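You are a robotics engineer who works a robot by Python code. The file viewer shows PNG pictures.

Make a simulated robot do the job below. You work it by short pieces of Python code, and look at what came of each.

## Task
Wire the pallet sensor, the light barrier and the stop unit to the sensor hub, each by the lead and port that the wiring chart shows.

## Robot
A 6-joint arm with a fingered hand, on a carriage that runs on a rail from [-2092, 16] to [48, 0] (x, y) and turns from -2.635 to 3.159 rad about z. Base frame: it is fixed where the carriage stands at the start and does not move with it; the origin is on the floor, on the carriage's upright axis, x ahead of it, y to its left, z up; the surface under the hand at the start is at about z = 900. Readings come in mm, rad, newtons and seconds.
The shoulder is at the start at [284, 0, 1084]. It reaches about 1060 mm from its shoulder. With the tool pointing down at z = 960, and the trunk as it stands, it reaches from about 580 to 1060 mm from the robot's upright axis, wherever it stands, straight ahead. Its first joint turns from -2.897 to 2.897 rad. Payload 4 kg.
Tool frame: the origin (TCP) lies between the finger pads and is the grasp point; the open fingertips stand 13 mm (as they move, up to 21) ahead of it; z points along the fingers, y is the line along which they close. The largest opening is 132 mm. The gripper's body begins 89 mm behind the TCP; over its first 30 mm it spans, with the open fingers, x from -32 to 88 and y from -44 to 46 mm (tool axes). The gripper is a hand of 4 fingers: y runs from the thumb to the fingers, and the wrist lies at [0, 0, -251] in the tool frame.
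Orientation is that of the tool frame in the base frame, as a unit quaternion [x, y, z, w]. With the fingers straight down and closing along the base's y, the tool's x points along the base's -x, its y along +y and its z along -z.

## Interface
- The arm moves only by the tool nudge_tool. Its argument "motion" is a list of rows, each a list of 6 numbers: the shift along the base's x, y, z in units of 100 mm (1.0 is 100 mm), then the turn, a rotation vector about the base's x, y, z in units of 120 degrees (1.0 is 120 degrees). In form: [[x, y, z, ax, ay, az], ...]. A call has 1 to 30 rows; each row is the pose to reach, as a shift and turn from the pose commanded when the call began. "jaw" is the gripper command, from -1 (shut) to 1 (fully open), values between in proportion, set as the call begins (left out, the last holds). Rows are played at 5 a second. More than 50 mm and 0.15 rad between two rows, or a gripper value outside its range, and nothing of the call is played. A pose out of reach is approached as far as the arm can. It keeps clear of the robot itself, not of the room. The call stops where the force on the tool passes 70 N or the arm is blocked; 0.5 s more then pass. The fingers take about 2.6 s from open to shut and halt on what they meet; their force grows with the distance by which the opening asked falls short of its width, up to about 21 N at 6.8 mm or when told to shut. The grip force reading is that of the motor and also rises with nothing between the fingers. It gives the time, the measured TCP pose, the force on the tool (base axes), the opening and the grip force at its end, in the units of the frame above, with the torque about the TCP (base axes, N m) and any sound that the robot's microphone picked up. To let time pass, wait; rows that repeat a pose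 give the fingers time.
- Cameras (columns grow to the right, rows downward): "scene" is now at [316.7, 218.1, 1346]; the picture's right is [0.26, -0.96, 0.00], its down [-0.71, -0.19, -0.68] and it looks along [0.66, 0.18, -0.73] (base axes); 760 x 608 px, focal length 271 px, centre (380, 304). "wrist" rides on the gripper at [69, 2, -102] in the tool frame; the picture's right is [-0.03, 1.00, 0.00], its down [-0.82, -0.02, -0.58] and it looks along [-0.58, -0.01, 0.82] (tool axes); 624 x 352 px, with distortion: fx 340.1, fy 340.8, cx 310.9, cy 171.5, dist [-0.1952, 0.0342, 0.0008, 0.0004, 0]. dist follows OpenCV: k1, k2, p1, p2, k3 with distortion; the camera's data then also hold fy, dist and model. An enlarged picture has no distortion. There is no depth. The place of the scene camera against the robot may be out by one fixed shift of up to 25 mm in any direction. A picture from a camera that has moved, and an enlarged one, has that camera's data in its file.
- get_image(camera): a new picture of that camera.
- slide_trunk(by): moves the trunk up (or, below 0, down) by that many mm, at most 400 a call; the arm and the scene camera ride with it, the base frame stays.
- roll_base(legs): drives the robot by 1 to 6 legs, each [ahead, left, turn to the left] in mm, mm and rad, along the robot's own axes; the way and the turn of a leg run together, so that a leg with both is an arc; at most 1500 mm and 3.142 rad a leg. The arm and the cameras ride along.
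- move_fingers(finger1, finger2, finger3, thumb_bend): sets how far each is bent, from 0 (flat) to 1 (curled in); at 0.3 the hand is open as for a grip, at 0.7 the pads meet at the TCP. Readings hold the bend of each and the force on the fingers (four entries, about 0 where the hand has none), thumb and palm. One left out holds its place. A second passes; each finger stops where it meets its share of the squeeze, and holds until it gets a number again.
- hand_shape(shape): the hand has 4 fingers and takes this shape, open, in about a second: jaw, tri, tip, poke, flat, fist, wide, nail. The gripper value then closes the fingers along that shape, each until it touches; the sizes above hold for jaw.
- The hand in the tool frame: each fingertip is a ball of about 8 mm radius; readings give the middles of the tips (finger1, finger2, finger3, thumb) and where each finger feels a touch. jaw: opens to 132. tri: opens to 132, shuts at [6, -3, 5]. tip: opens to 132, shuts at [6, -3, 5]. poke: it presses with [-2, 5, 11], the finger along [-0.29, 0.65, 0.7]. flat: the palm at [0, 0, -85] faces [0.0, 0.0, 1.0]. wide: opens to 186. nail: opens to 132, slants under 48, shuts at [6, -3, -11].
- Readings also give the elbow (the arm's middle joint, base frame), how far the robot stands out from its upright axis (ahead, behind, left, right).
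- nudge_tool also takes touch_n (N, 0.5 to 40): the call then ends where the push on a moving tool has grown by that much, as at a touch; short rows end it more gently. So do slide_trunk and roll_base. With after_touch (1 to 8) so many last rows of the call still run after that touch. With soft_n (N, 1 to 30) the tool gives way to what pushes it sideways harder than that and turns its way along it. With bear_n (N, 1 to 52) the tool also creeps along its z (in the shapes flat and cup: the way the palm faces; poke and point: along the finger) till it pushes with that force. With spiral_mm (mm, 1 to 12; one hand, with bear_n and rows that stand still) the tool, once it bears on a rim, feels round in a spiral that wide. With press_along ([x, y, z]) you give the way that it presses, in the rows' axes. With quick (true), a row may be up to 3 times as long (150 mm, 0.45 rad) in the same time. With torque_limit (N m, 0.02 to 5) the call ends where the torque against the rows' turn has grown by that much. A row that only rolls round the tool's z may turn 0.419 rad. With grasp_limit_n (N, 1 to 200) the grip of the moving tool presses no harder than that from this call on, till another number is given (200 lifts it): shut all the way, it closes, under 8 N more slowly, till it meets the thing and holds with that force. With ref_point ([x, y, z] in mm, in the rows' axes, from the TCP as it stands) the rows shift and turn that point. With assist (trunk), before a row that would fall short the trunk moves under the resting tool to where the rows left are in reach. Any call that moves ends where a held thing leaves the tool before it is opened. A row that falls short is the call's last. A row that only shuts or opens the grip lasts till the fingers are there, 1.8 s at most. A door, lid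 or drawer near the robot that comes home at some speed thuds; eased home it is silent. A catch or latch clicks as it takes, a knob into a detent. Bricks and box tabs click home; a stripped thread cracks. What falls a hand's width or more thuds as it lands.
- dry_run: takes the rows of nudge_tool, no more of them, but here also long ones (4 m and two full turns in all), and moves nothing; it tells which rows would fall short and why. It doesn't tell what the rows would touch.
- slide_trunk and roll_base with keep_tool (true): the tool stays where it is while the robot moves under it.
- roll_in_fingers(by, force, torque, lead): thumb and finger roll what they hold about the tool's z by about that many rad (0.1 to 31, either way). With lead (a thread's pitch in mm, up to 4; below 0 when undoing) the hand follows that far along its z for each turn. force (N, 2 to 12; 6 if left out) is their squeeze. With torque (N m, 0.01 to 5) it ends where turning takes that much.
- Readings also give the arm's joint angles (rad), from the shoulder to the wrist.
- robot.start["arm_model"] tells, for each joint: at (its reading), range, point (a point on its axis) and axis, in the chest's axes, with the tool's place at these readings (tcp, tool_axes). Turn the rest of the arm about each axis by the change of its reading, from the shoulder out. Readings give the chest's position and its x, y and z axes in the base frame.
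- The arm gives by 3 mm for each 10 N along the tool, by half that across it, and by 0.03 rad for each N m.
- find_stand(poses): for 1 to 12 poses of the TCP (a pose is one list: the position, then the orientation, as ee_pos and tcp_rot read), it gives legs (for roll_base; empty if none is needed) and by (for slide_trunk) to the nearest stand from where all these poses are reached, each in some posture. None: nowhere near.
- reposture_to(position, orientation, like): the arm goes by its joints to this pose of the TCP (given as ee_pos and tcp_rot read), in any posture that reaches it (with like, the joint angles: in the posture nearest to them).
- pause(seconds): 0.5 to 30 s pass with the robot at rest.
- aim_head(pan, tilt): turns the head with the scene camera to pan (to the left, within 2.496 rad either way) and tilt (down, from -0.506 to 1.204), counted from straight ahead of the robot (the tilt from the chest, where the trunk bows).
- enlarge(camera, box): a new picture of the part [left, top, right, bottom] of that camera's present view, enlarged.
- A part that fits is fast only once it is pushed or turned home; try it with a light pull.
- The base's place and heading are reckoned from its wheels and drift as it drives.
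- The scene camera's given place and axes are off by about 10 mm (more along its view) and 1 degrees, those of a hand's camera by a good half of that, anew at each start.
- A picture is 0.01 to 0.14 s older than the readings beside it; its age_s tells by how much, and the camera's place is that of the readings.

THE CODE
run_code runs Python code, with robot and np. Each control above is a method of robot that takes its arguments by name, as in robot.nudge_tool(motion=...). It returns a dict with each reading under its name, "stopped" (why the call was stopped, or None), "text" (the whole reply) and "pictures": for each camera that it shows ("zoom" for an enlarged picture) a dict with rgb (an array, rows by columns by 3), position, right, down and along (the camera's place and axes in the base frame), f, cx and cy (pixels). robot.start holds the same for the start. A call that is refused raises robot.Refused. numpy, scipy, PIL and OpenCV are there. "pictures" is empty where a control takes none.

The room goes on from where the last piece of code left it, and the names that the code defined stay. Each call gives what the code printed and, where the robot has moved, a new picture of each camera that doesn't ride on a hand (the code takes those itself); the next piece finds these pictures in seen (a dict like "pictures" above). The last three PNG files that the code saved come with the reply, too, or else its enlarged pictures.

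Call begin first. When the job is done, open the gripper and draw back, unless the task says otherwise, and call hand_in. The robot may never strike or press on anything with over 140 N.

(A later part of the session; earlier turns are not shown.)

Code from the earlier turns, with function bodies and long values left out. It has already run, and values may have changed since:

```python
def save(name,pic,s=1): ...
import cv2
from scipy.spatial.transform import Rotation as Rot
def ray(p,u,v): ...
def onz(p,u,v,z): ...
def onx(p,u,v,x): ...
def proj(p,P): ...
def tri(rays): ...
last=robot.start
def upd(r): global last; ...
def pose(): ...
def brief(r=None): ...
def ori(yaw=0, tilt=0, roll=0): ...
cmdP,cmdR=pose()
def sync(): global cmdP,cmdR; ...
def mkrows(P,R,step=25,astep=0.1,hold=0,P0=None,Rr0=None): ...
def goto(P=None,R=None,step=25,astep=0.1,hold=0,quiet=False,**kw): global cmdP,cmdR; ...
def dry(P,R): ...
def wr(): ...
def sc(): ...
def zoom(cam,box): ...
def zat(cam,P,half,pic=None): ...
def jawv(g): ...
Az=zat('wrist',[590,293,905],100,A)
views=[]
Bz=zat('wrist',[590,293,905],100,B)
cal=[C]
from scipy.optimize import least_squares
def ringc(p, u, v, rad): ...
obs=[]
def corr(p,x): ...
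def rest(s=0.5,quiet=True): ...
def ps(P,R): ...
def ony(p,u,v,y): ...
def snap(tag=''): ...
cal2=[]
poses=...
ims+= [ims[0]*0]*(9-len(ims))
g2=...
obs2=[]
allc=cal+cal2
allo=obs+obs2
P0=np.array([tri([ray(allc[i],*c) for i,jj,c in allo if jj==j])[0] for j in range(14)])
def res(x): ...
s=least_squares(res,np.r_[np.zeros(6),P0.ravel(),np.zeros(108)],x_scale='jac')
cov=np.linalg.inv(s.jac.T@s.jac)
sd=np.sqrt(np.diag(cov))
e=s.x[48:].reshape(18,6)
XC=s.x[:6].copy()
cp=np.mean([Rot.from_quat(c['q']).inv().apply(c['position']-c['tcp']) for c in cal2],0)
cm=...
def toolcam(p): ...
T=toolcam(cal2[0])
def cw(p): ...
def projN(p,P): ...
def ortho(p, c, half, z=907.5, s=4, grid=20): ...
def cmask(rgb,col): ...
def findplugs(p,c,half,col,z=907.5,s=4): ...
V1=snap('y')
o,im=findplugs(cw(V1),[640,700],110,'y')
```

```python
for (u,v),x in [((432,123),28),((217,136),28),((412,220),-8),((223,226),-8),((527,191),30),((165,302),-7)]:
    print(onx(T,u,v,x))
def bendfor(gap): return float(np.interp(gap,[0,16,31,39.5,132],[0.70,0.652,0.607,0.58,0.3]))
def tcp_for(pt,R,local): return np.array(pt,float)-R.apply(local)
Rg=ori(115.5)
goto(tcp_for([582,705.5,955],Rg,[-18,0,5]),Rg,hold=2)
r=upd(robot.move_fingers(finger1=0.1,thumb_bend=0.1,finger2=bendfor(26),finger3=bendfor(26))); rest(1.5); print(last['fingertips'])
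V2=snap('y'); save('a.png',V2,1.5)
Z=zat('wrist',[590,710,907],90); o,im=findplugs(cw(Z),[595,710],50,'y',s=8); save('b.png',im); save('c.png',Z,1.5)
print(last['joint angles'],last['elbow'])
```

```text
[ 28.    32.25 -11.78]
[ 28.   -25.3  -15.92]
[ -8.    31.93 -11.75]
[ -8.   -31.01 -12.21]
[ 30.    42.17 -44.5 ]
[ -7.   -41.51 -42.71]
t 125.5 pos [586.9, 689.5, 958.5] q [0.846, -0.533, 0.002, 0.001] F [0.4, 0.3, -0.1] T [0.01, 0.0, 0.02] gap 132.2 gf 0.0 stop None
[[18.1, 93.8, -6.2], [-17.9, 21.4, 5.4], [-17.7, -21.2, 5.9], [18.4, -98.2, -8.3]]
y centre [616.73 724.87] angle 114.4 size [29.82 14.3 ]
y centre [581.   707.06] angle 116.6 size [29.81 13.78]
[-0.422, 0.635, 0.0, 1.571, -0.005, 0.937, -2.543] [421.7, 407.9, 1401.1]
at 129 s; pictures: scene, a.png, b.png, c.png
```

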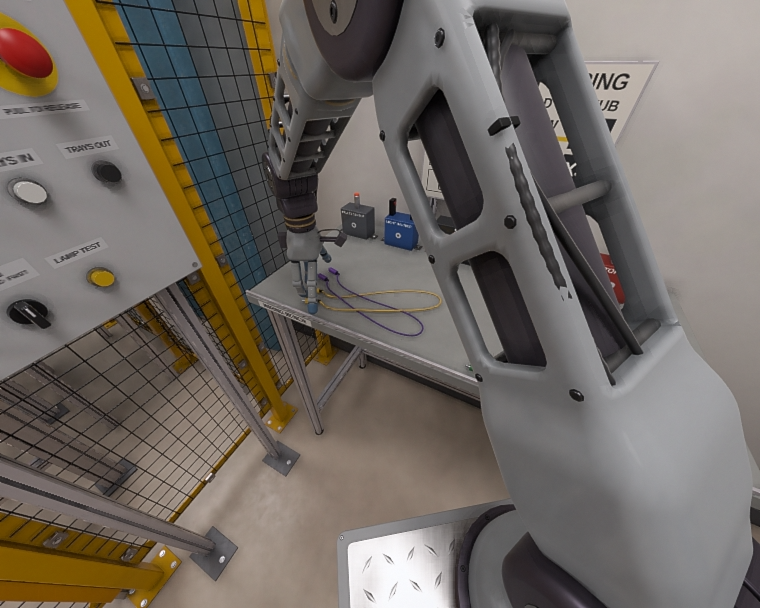

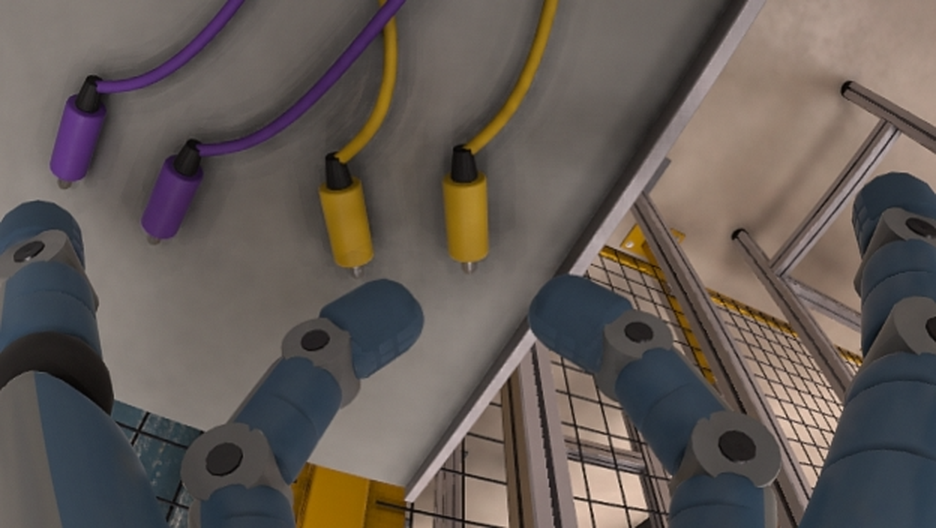

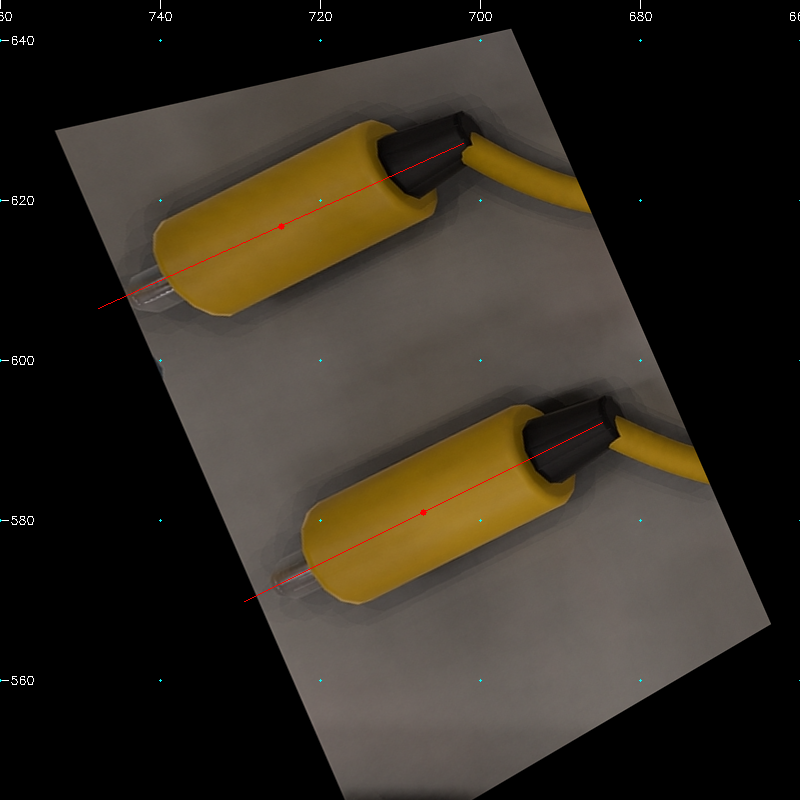

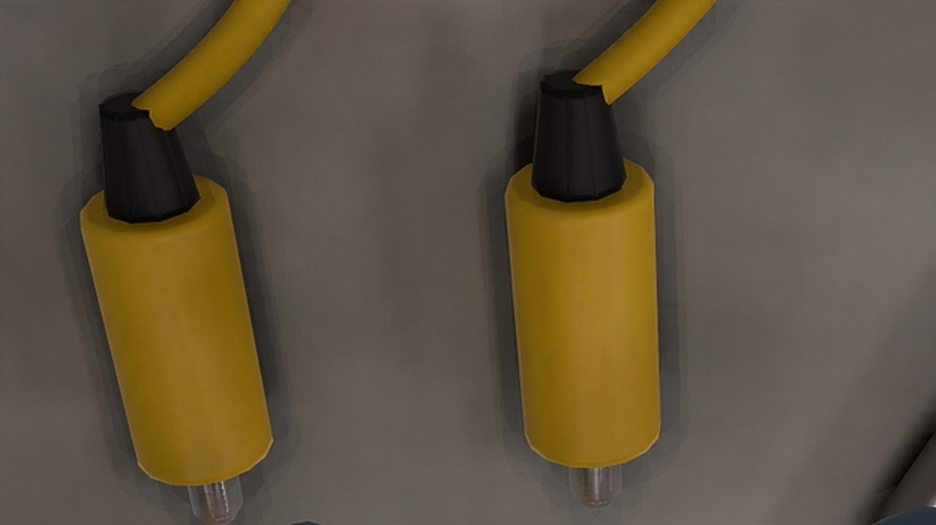

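```python
def fine(P,R,tol=0.8,n=3,step=20,**kw):
    P=np.array(P,float); goto(P,R,hold=2,quiet=True,step=step,**kw)
    for i in range(n):
        if last['stopped']: break
        p,q=pose(); e=P-p
        if np.linalg.norm(e)<tol: break
        goto(cmdP+e*0.8,R,hold=2,quiet=True,**kw)
    brief()
def fing(): print('tips',last['fingertips'],'ff',last['finger forces'],'bend',last['bend'],{k:v for k,v in last.items() if 'touch' in k})
upd(robot.move_fingers(finger1=0.1,thumb_bend=0.1,finger2=bendfor(23),finger3=bendfor(23)))
Rg=ori(116); G=np.array([581.2,706.6])
fine(tcp_for([*G,925],Rg,[-18,0,5]),Rg); fing()
V3=snap(); save('a.png',V3,1.5)
Z=zat('wrist',[*G,907],70); o,im=findplugs(cw(Z),G,40,'y',s=8)
r=goto(cmdP+[0,0,-22],step=1,touch_n=2.5); fing(); print(r['text'][:200])
rest(0.5,False); print(last['mean force']); save('b.png',wr(),1.5)
```

```text
t 132.9 pos [587.9, 690.6, 929.4] q [0.848, -0.53, 0.002, 0.001] F [0.0, -0.3, 0.3] T [-0.01, 0.01, -0.02] gap 177.3 gf 0.1 stop None
tips [[18.1, 93.8, -6.2], [-18.3, 18.1, 5.2], [-17.5, -19.4, 5.4], [18.4, -98.2, -8.3]] ff [0.1, 0.0, 0.0, 0.0, 0.1, 0.1] bend [0.1, 0.63, 0.63, 0.14] {}
y centre [581.81 706.2 ] angle 116.6 size [27.76 13.84]
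t 137.5 pos [588.6, 691.0, 914.2] q [0.848, -0.53, 0.002, 0.001] F [0.3, -0.7, 0.6] T [-0.02, 0.03, -0.04] gap 177.3 gf 0.1 stop stopped in row 18: the force on the tool changed by as much as was asked; the commanded pose now lies on the row's line, as far along as the tool got
tips [[18.1, 93.8, -6.2], [-17.8, 19.2, 5.0], [-18.1, -20.1, 5.6], [18.4, -98.2, -8.3]] ff [0.1, 0.3, 0.1, 0.0, 0.1, 0.0] bend [0.1, 0.63, 0.63, 0.15] {}
clock: 137.5
ee_pos: [588.6, 691.0, 914.2]
tcp_rot: [0.848, -0.53, 0.002, 0.001]
ft_force: [0.3, -0.7, 0.6]
wrist_torque: [-0.02, 0.03, -0.04]
finger_gap: 177.3
grasp_force: 0.1
shape: fingers
bend: [
t 138.1 pos [588.6, 691.0, 914.2] q [0.848, -0.53, 0.002, 0.001] F [0.2, -0.1, 0.3] T [0.02, 0.0, 0.03] gap 177.3 gf 0.2 stop None
[-0.1, 0.22, 0.01]
at 138 s; pictures: scene, a.png, b.png
```

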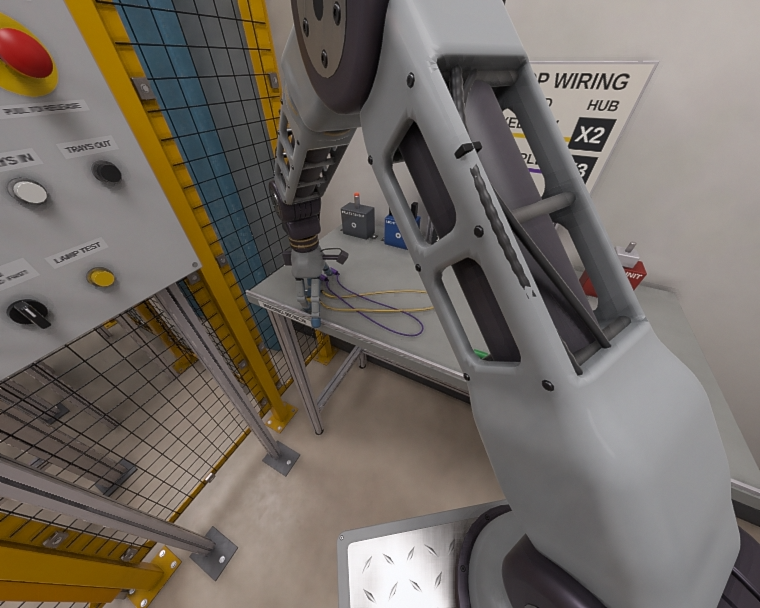

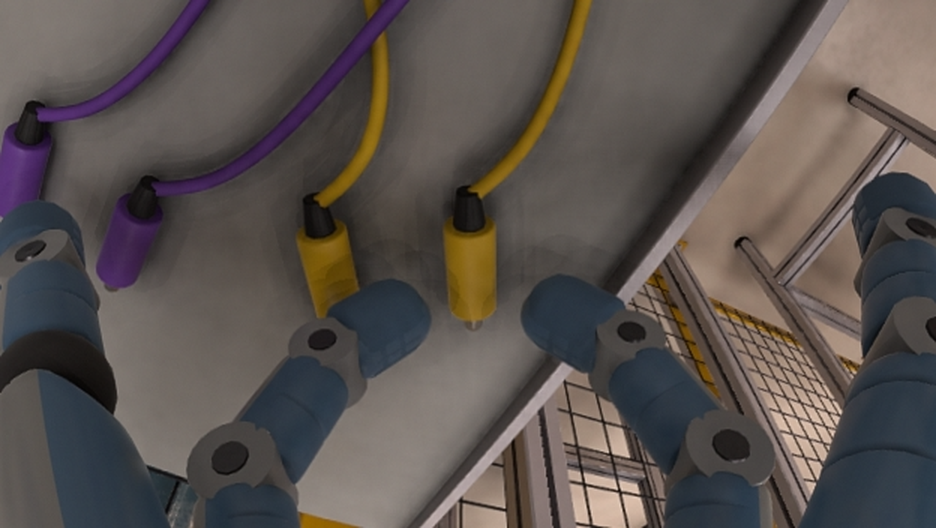

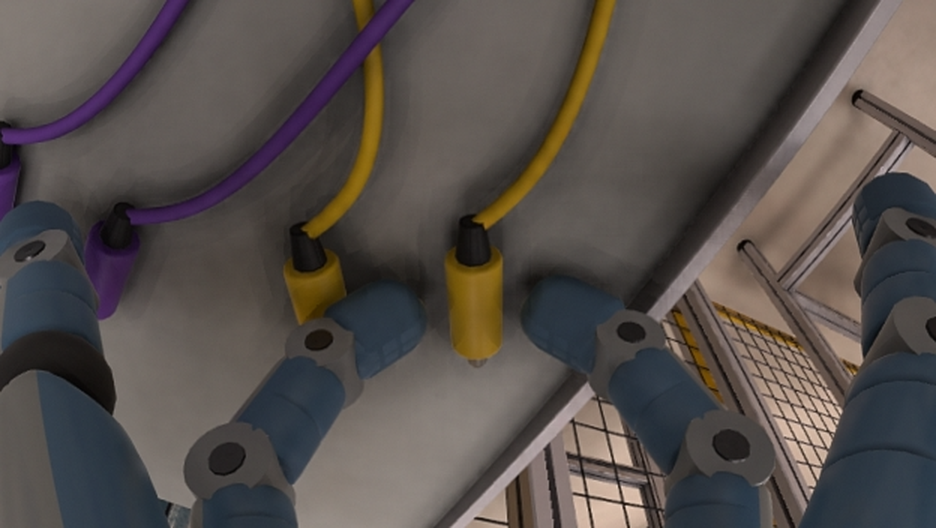

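```python
r=upd(robot.move_fingers(finger2=0.72,finger3=0.72)); fing(); rest(1.0,False); fing(); print(last['text'])
a=wr()
goto(cmdP+[0,0,30],step=5,hold=2); fing(); b=wr()
save('a.png',np.vstack([a['rgb'],b['rgb']]),1.5)
save('b.png',zat('scene',cmdP,45))
```

```text
tips [[18.1, 93.8, -6.2], [-18.6, 11.5, 5.0], [-18.6, -13.3, 5.8], [18.4, -98.2, -8.3]] ff [0.0, 4.8, 5.4, 0.1, 0.0, 0.0] bend [0.1, 0.68, 0.67, 0.16] {'touch': [None, [-18.5, 5.9, 6.7], [-19.7, -8.0, 8.5], None]}
t 140.0 pos [589.8, 690.4, 914.4] q [0.848, -0.53, 0.002, 0.001] F [-0.1, -0.1, 1.5] T [0.04, 0.03, 0.0] gap 177.4 gf 5.0 stop None
tips [[18.1, 93.8, -6.2], [-18.6, 11.5, 5.0], [-18.6, -13.3, 5.8], [18.4, -98.2, -8.3]] ff [0.1, 4.9, 5.6, 0.1, 0.0, 0.1] bend [0.1, 0.68, 0.67, 0.16] {'touch': [None, [-18.3, 5.4, 5.9], [-19.5, -7.7, 7.8], None]}
clock: 140.0
ee_pos: [589.8, 690.4, 914.4]
tcp_rot: [0.848, -0.53, 0.002, 0.001]
ft_force: [-0.1, -0.1, 1.5]
mean force: [-0.08, 0.07, 1.74]
wrist_torque: [0.04, 0.03, 0.0]
finger_gap: 177.4
grasp_force: 5.0
shape: fingers
bend: [0.1, 0.68, 0.67, 0.16]
finger forces: [0.1, 4.9, 5.6, 0.1, 0.0, 0.1]
fingertips: [[18.1, 93.8, -6.2], [-18.6, 11.5, 5.0], [-18.6, -13.3, 5.8], [18.4, -98.2, -8.3]]
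touch: [-, [-18.3, 5.4, 5.9], [-19.5, -7.7, 7.8], -]
joint angles: [-0.422, 0.698, 0.0, 1.592, -0.003, 0.853, -2.553]
elbow: [433.2, 423.8, 1385.8]
trunk travel left (down, up): [-400.0, 228.0]
robot x, y, heading: [46.5, 0.3, 0.616]
stands out: [949.0, 1999.0, 1487.0, 244.0]
chest position: [276.5, 163.9, 1083.1]
chest axes: [[0.8167, 0.5771, 0.0001], [-0.5771, 0.8167, 0.0], [0.0, 0.0, 1.0]]
head pan, tilt: [-0.152, 0.75]
t 141.7 pos [588.2, 689.6, 945.8] q [0.848, -0.53, 0.002, 0.001] F [-0.2, -0.7, -0.4] T [-0.03, 0.01, -0.06] gap 177.3 gf 4.8 stop None
tips [[18.1, 93.8, -6.2], [-18.6, 11.5, 5.0], [-18.6, -13.3, 5.8], [18.4, -98.2, -8.3]] ff [0.1, 4.3, 4.3, 0.0, 0.0, 0.0] bend [0.1, 0.68, 0.66, 0.16] {'touch': [None, [-18.1, 6.0, 6.1], [-18.2, -8.4, 6.9], None]}
at 142 s; pictures: scene, a.png, b.png
```

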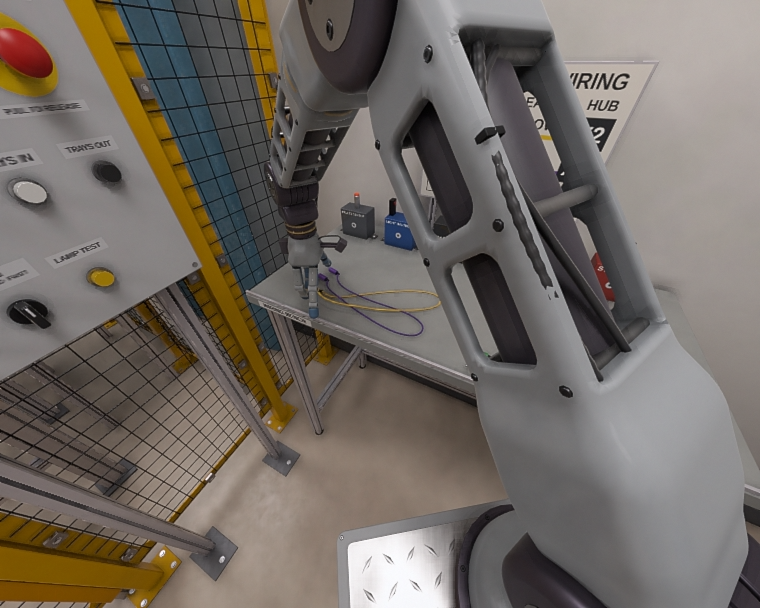

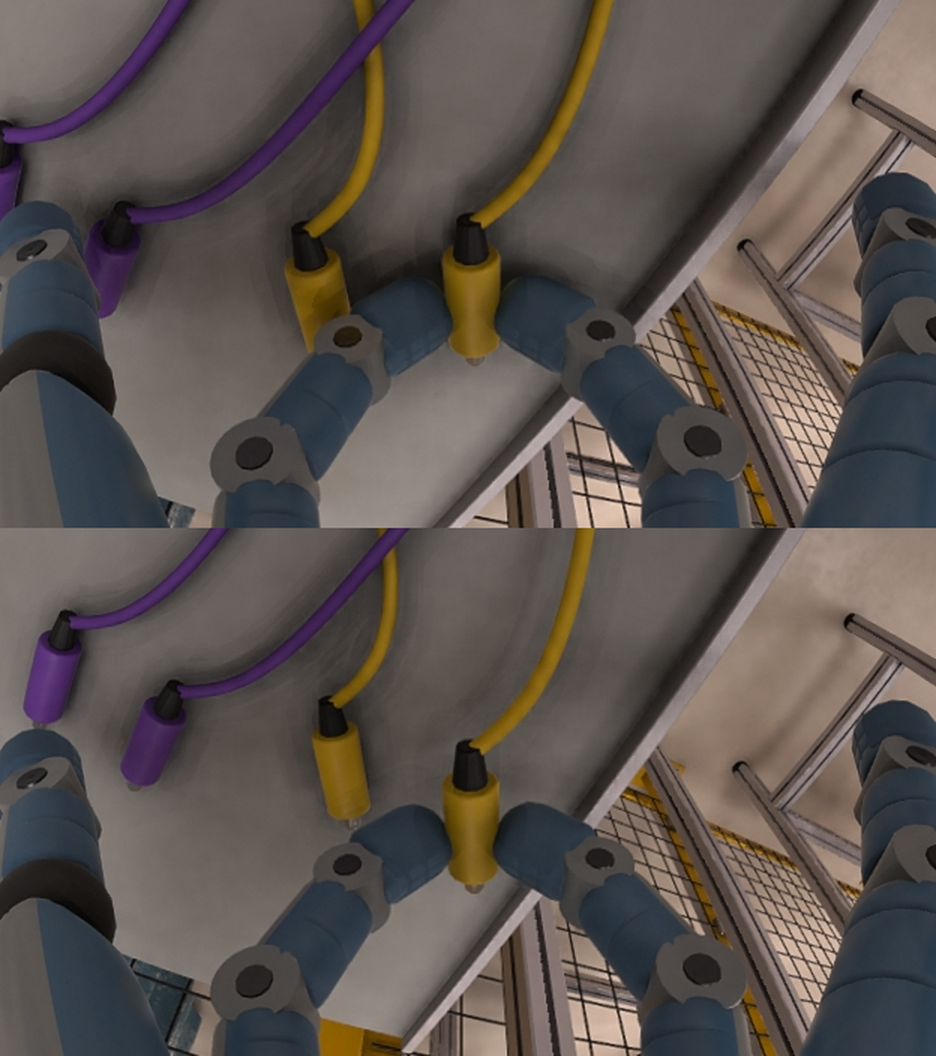

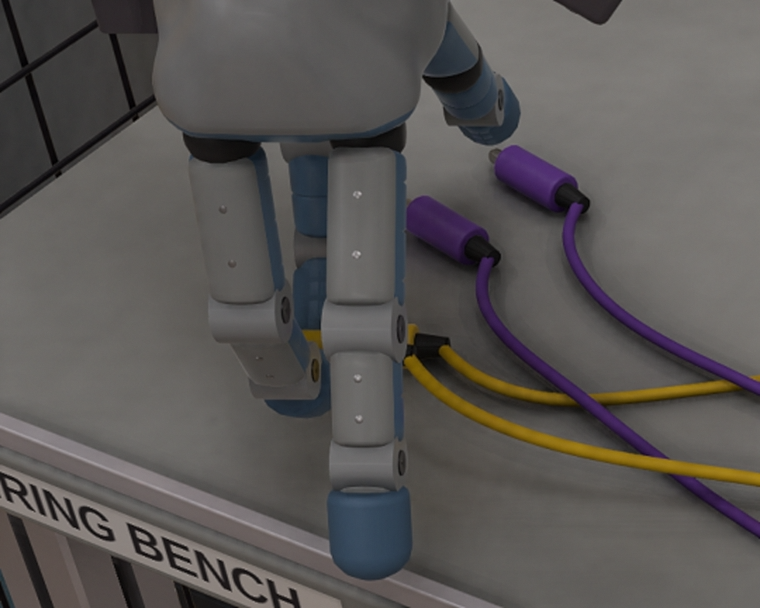

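```python
goto(cmdP+[0,0,-24],step=5,hold=2)
r=upd(robot.move_fingers(finger2=0.85,finger3=0.85)); rest(1.0,False); fing(); a=wr()
save('a.png',zoom('wrist',[235,130,395,270]))
```

```text
t 143.2 pos [589.8, 690.1, 920.0] q [0.848, -0.53, 0.001, 0.002] F [-0.7, 1.0, -0.6] T [-0.01, 0.01, 0.01] gap 177.2 gf 3.8 stop None
t 145.1 pos [589.8, 690.2, 920.3] q [0.848, -0.53, 0.002, 0.001] F [-0.4, -0.6, -0.8] T [0.0, 0.04, 0.0] gap 177.2 gf 6.3 stop None
tips [[18.1, 93.8, -6.2], [-18.3, 11.2, 5.7], [-18.6, -13.3, 5.8], [18.4, -98.2, -8.3]] ff [0.0, 6.3, 6.3, 0.1, 0.0, 0.0] bend [0.1, 0.68, 0.67, 0.16] {'touch': [None, [-18.8, 6.2, 5.7], [-17.7, -8.1, 7.2], None]}
at 145 s; pictures: scene, a.png
```

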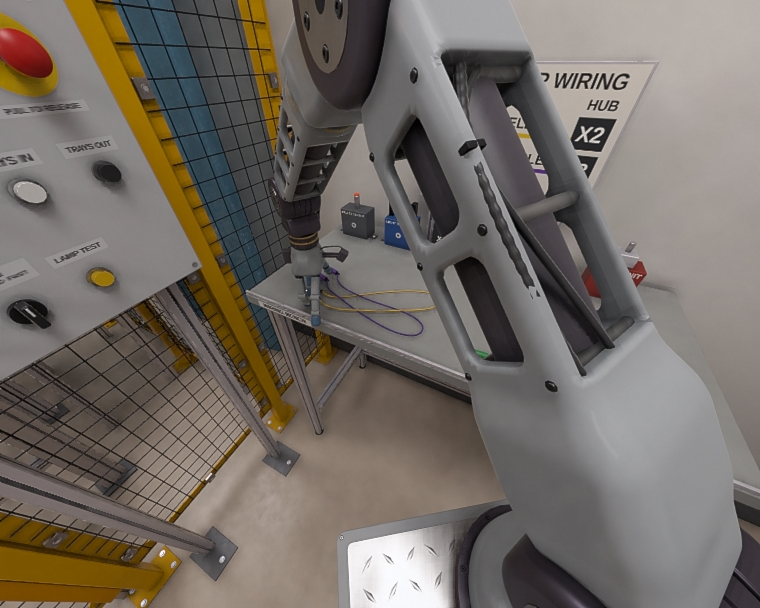

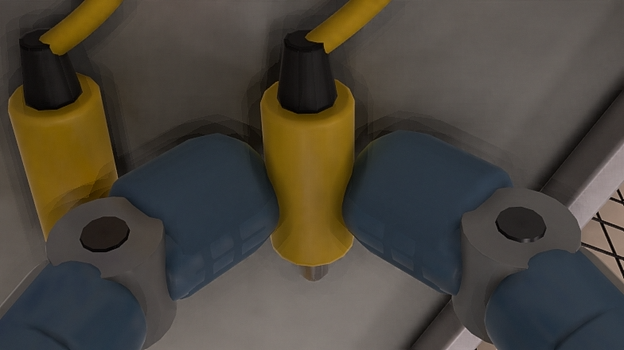

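```python
for b in (0.85,1.0):
    r=upd(robot.move_fingers(finger2=b,finger3=b)); rest(1.0); fing()
goto(cmdP+[0,0,45],step=8,hold=2); fing()
H1=zoom('wrist',[262,145,366,260]); save('a.png',H1,1); print({k:v for k,v in H1.items() if k!='rgb'},H1['rgb'].shape)
```

```text
tips [[18.1, 93.8, -6.2], [-18.3, 11.2, 5.7], [-18.6, -13.3, 5.8], [18.4, -98.2, -8.3]] ff [0.0, 6.3, 6.4, 0.1, 0.0, 0.1] bend [0.1, 0.68, 0.67, 0.17] {'touch': [None, [-18.2, 5.5, 6.2], [-18.4, -7.8, 7.0], None]}
tips [[18.1, 93.8, -6.2], [-18.3, 11.2, 5.7], [-18.6, -13.3, 5.8], [18.4, -98.2, -8.3]] ff [0.1, 6.3, 6.3, 0.0, 0.0, 0.0] bend [0.1, 0.68, 0.67, 0.17] {'touch': [None, [-17.6, 6.4, 5.6], [-18.0, -8.3, 6.7], None]}
t 150.6 pos [588.9, 691.5, 964.6] q [0.848, -0.53, 0.002, 0.001] F [0.0, 0.0, 0.5] T [0.01, 0.02, 0.0] gap 177.2 gf 6.2 stop None
tips [[18.1, 93.8, -6.2], [-18.3, 11.2, 5.7], [-18.6, -13.3, 5.8], [18.4, -98.2, -8.3]] ff [0.1, 6.3, 6.3, 0.0, 0.0, 0.1] bend [0.1, 0.68, 0.67, 0.17] {'touch': [None, [-17.5, 6.0, 4.9], [-18.2, -7.4, 7.2], None]}
{'position': array([ 616.9,  628.2, 1067.3]), 'right': array([-0.91, -0.41, -0.  ]), 'down': array([-0.34,  0.75,  0.57]), 'along': array([-0.24,  0.52, -0.82]), 'f': 1022.7, 'cx': 302.4, 'cy': 79.8, 'age_s': 0.076} (350, 624, 3)
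at 151 s; pictures: scene, a.png
```

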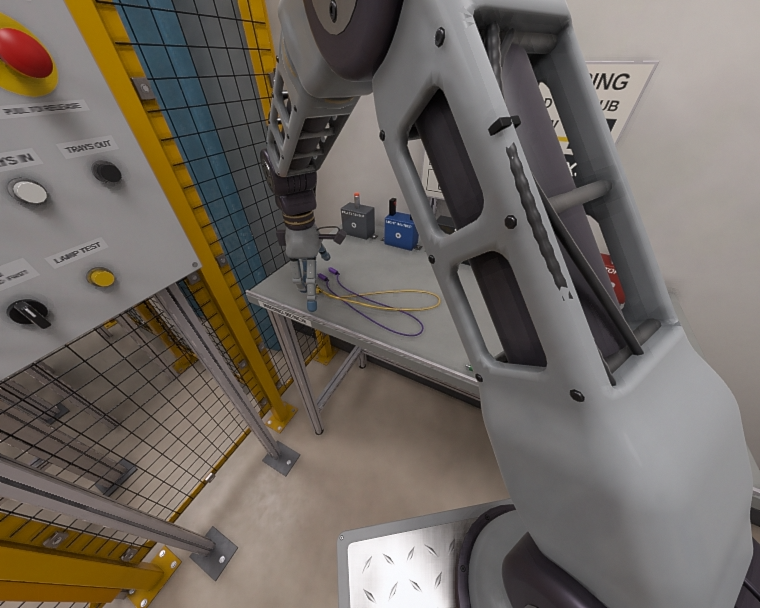

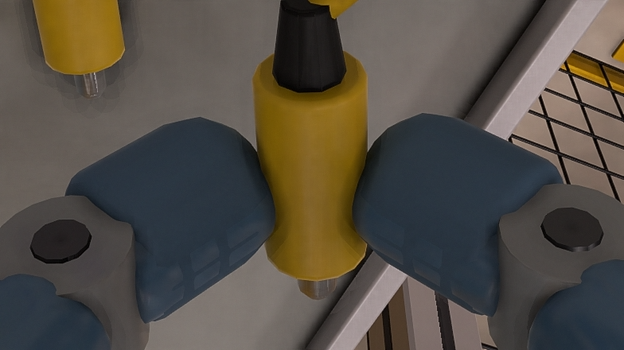

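```python
a_,b_=cw(Az),cw(Bz)
print(tri([ray(a_,608/1.5,395/1.5),ray(b_,597/1.5,378/1.5)]),tri([ray(a_,603/1.5,69/1.5),ray(b_,591/1.5,155/1.5)]))
print(tri([ray(a_,258/1.5,420/1.5),ray(b_,287/1.5,395/1.5)]),tri([ray(a_,436/1.5,404/1.5),ray(b_,442/1.5,385/1.5)]))
i1=ortho(a_,[608,295],35,907,s=12,grid=10)[0]; save('a.png',i1)
PL=dict(L=30,D=14,pin=10,pd=6,boot=10)
def plugcircles(c,ax):
    ax=np.array(ax,float)/np.linalg.norm(ax); e1=np.cross(ax,[0,0,1.]); e1/=np.linalg.norm(e1); e2=np.cross(ax,e1); t=np.linspace(0,2*np.pi,48)
    cs=[]
    for s_,r_ in [(PL['L']/2,PL['D']/2),(-PL['L']/2,PL['D']/2),(PL['L']/2+PL['pin']-3,3),(PL['L']/2+PL['pin'],0.3),(-PL['L']/2-PL['boot'],3),(-PL['L']/2,4.5)]:
        cs.append(np.array(c)+ax*s_+r_*(np.cos(t)[:,None]*e1+np.sin(t)[:,None]*e2))
    return cs
def overlay(p,c,ax,s=2,extra=()):
    im=cv2.resize(p['rgb'],None,fx=s,fy=s,interpolation=cv2.INTER_CUBIC)
    im=np.clip(255*(im/255.)**0.7,0,255).astype(np.uint8)
    for cc in list(plugcircles(c,ax))+list(extra):
        u,v=projN(p,cc); cv2.polylines(im,[np.c_[(u+.5)*s-.5,(v+.5)*s-.5].round().astype(np.int32)],True,(255,0,0),1)
    return im
save('b.png',overlay(toolcam(H1),[-18,-1,7],[-1,0,0]))
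```

```text
(array([599.76, 310.42, 911.29]), [0.4, 0.4]) (array([560.36, 308.65, 911.21]), [0.4, 0.4])
(array([601.9 , 263.52, 910.79]), [0.2, 0.2]) (array([600.18, 287.31, 911.48]), [0.1, 0.1])
at 151 s; pictures: a.png, b.png
```

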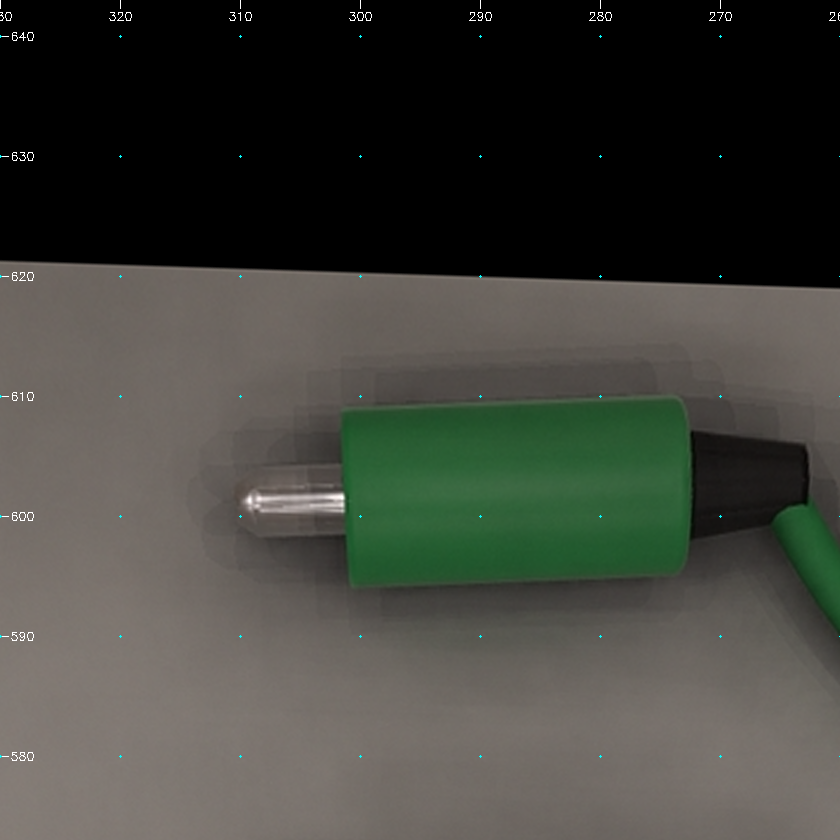

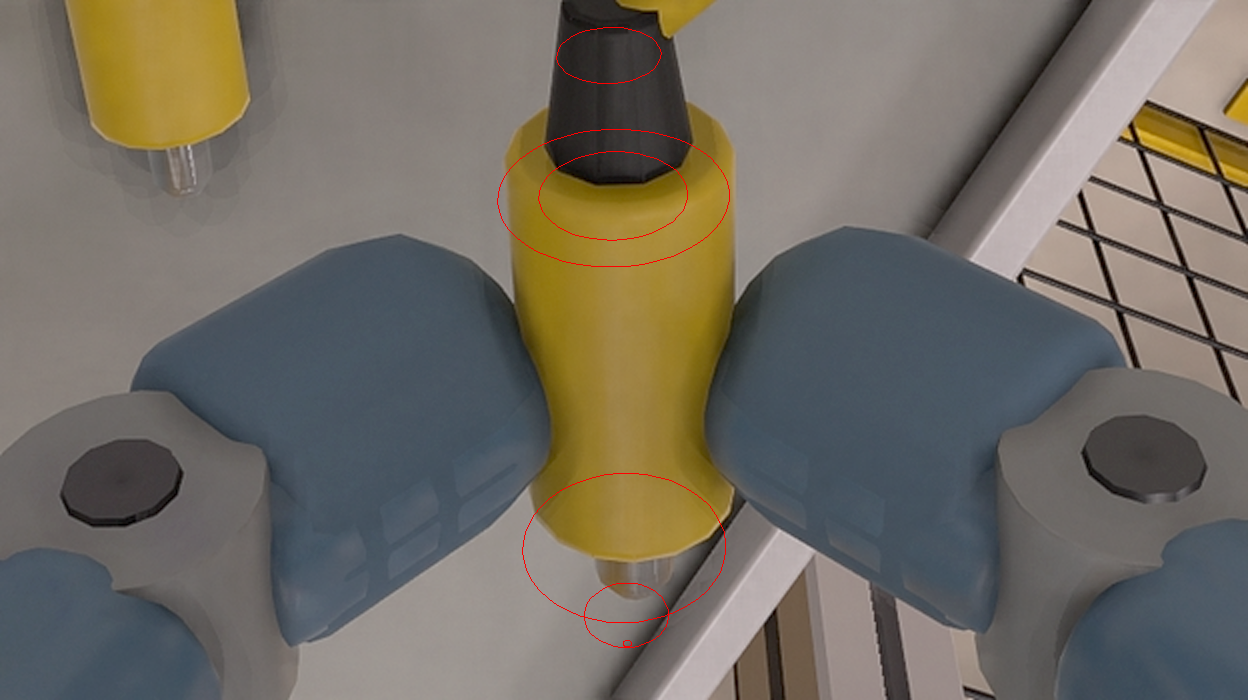

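```python
PL.update(L=28,D=14,pin=9,boot=10)
def axis_of(yaw,pitch): # tool frame; pitch>0: pin toward tool +z (down)
    y,p=np.radians([yaw,pitch]); return np.array([-np.cos(y)*np.cos(p),np.sin(y)*np.cos(p),np.sin(p)])
def bodyhull(p,c,ax,L,D):
    e1=np.cross(ax,[0,0,1.]); e1/=np.linalg.norm(e1); e2=np.cross(ax,e1); t=np.linspace(0,2*np.pi,72,endpoint=False)
    ring=np.cos(t)[:,None]*e1+np.sin(t)[:,None]*e2
    P=np.vstack([c+ax*s_+r_*ring for s_,r_ in [(L/2,D/2-0.2),(L/2-0.3,D/2),(-L/2+0.8,D/2),(-L/2,D/2-0.6)]])
    u,v=projN(p,P); uv=np.c_[u,v]; idx=cv2.convexHull(uv.astype(np.float32),returnPoints=False)[:,0]; return uv[idx]
def sdist(hull,pts):
    a=hull; b=np.roll(hull,-1,0); t=b-a; n=np.c_[t[:,1],-t[:,0]]; n/=np.linalg.norm(n,axis=1)[:,None]+1e-12
    if ((hull.mean(0)-a[0])@n[0])>0: n=-n
    return ((pts[:,None,:]-a[None])*n[None]).sum(-1).max(1)
def edgepts(pt,col,c0):
    rgb=pt['rgb']; m=cmask(rgb,col); m=cv2.morphologyEx(m,cv2.MORPH_CLOSE,np.ones((3,3),np.uint8)); m=cv2.morphologyEx(m,cv2.MORPH_OPEN,np.ones((3,3),np.uint8))
    n,lab=cv2.connectedComponents(m); u,v=proj(pt,c0).astype(int); k=(lab==lab[v,u]).astype(np.uint8)
    c=max(cv2.findContours(k,cv2.RETR_EXTERNAL,cv2.CHAIN_APPROX_NONE)[0],key=len)[:,0]
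    h=cv2.cvtColor(rgb,cv2.COLOR_RGB2HSV); fin=((h[...,0]>95)&(h[...,0]<115)&(h[...,1]>70)).astype(np.uint8)
    fin=cv2.morphologyEx(fin,cv2.MORPH_OPEN,np.ones((7,7),np.uint8)); fin=cv2.dilate(fin,np.ones((11,11),np.uint8))
    c=c[fin[c[:,1],c[:,0]]==0]
    hull=cv2.convexHull(c); d=np.array([cv2.pointPolygonTest(hull,(float(a),float(b)),True) for a,b in c])
    return c[d<2.5].astype(float)
def fitplug(pic,col,x0=(-15,-1,7,0,0),sig=(10,3,0.7,10,3),free=False,tool=True):
    pt=toolcam(pic) if tool else pic; pts=edgepts(pt,col,np.array(x0[:3],float)); x0=np.array(x0,float)
    def f(x):
        L,D=(x[5],x[6]) if free else (PL['L'],PL['D'])
        return np.r_[(sdist(bodyhull(pt,x[:3],axis_of(x[3],x[4]),L,D),pts)+0.5)/3,(x[:5]-x0)/np.array(sig)]
    s=least_squares(f,np.r_[x0,[PL['L'],PL['D']]] if free else x0,loss='soft_l1',diff_step=None)
    x=s.x; ax=axis_of(x[3],x[4]); tip=x[:3]+ax*(PL['L']/2+PL['pin'])
    print('fit',x,'rms px',round(3*np.sqrt(np.mean(s.fun[:-5]**2)),2),'tip',tip)
    im=overlay(pt,x[:3],ax)
    for a in pts: cv2.circle(im,(int(a[0]*2),int(a[1]*2)),1,(0,255,255),-1)
    return x,ax,tip,im
BOX=[214,135,414,248]
def hz(): return zoom('wrist',[205,128,425,252])
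H1=hz()
fitplug(H1,'y',sig=(10,3,0.01,10,0.01),free=True)
fitplug(H1,'y',sig=(10,3,10,10,10))
x,ax,tip,im=fitplug(H1,'y'); save('a.png',im)
```

```text
fit [-13.86  -0.44   7.     0.66   0.    28.83  13.69] rms px 2.27 tip [-36.86  -0.17   7.  ]
fit [-14.9   -0.43   8.49   0.8   -3.56] rms px 2.56 tip [-37.85  -0.11   7.06]
fit [-14.73  -0.43   8.27   0.79  -3.11] rms px 2.55 tip [-37.69  -0.11   7.02]
at 151 s; pictures: a.png
```

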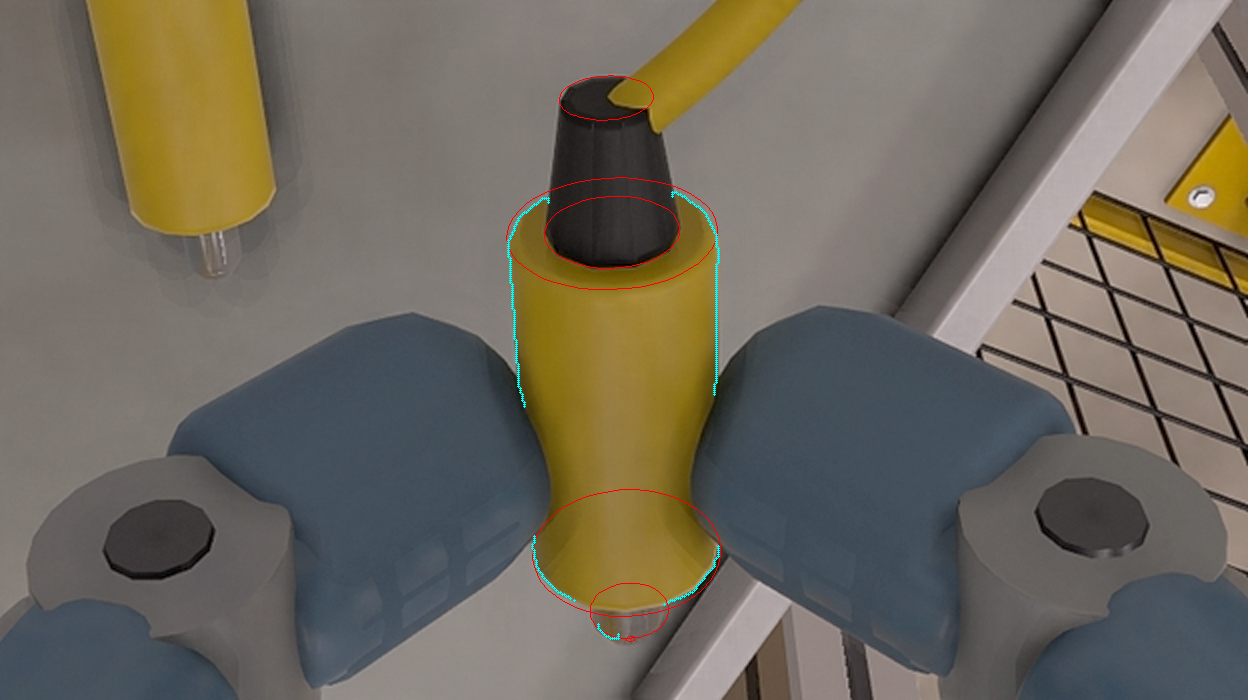

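```python
def edgepts(pt,col,c0):
    rgb=pt['rgb']; m=cmask(rgb,col); m=cv2.morphologyEx(m,cv2.MORPH_CLOSE,np.ones((3,3),np.uint8)); m=cv2.morphologyEx(m,cv2.MORPH_OPEN,np.ones((3,3),np.uint8))
    dep=(c0-pt['position'])@pt['along']; px=pt['f']/dep
    kk=int(7.2*px)|1
    core=cv2.morphologyEx(m,cv2.MORPH_OPEN,cv2.getStructuringElement(cv2.MORPH_ELLIPSE,(kk,kk)))
    n,lab=cv2.connectedComponents(core); u,v=proj(pt,c0); ys,xs=np.nonzero(core); i=np.argmin((xs-u)**2+(ys-v)**2); core=(lab==lab[ys[i],xs[i]]).astype(np.uint8)
    k2=int(2.6*px)|1
    near=cv2.dilate(core,cv2.getStructuringElement(cv2.MORPH_ELLIPSE,(k2,k2)))
    k=m*near
    c=max(cv2.findContours(k,cv2.RETR_EXTERNAL,cv2.CHAIN_APPROX_NONE)[0],key=len)[:,0]
    hull=cv2.convexHull(c)
    edge=m-cv2.erode(m,np.ones((3,3),np.uint8)); c=c[edge[c[:,1],c[:,0]]>0]
    h=cv2.cvtColor(rgb,cv2.COLOR_RGB2HSV); fin=((h[...,0]>95)&(h[...,0]<115)&(h[...,1]>70)).astype(np.uint8)
    fin=cv2.morphologyEx(fin,cv2.MORPH_OPEN,np.ones((7,7),np.uint8)); fin=cv2.dilate(fin,np.ones((11,11),np.uint8))
    c=c[fin[c[:,1],c[:,0]]==0]
    hull=cv2.convexHull(c); d=np.array([cv2.pointPolygonTest(hull,(float(a),float(b)),True) for a,b in c])
    return c[d<max(3,0.9*px)].astype(float)
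fitplug(H1,'y',sig=(10,3,0.01,10,0.01),free=True)
x,ax,tip,im=fitplug(H1,'y'); save('a.png',im)
goto([cmdP[0],cmdP[1],922],step=8,hold=1)
goto(cmdP+[0,0,-12],step=1,touch_n=2.5)
upd(robot.move_fingers(finger2=bendfor(22),finger3=bendfor(22))); rest(0.5,False); fing()
H2=hz(); x,ax,tip,im=fitplug(H2,'y',sig=(10,3,0.01,10,0.01)); save('b.png',im)
fitplug(H2,'y',sig=(10,3,0.01,10,0.01),free=True);
```

```text
fit [-15.89  -0.42   7.     0.8    0.    24.21  13.64] rms px 2.44 tip [-38.89  -0.1    7.  ]
fit [-19.15  -0.44  10.37   0.55   8.99] rms px 2.47 tip [-41.86  -0.22  13.97]
t 152.5 pos [589.2, 689.7, 922.8] q [0.848, -0.53, 0.002, 0.001] F [0.8, -0.2, 0.1] T [0.04, -0.02, 0.01] gap 177.2 gf 5.8 stop None
t 155.0 pos [588.6, 689.0, 915.8] q [0.848, -0.53, 0.002, 0.001] F [0.3, -1.0, 0.5] T [0.04, 0.02, 0.02] gap 177.2 gf 7.0 stop stopped in row 10: the force on the tool changed by as much as was asked; the commanded pose now lies on the row's line, as far along as the tool got
t 156.6 pos [588.6, 689.0, 915.6] q [0.848, -0.53, 0.002, 0.001] F [0.4, -0.2, 0.9] T [-0.02, 0.01, 0.01] gap 177.5 gf 0.1 stop None
tips [[18.1, 93.8, -6.2], [-18.1, 18.3, 5.6], [-18.6, -20.4, 5.9], [17.8, -96.9, -7.8]] ff [0.1, 0.0, 0.0, 0.0, 0.1, 0.0] bend [0.1, 0.63, 0.63, 0.16] {}
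fit [-14.16  -0.01   7.     0.42   0.  ] rms px 5.16 tip [-37.16   0.16   7.  ]
fit [-16.21   0.     7.     0.42   0.    23.76  13.95] rms px 1.93 tip [-39.21   0.17   7.  ]
at 157 s; pictures: scene, a.png, b.png
```

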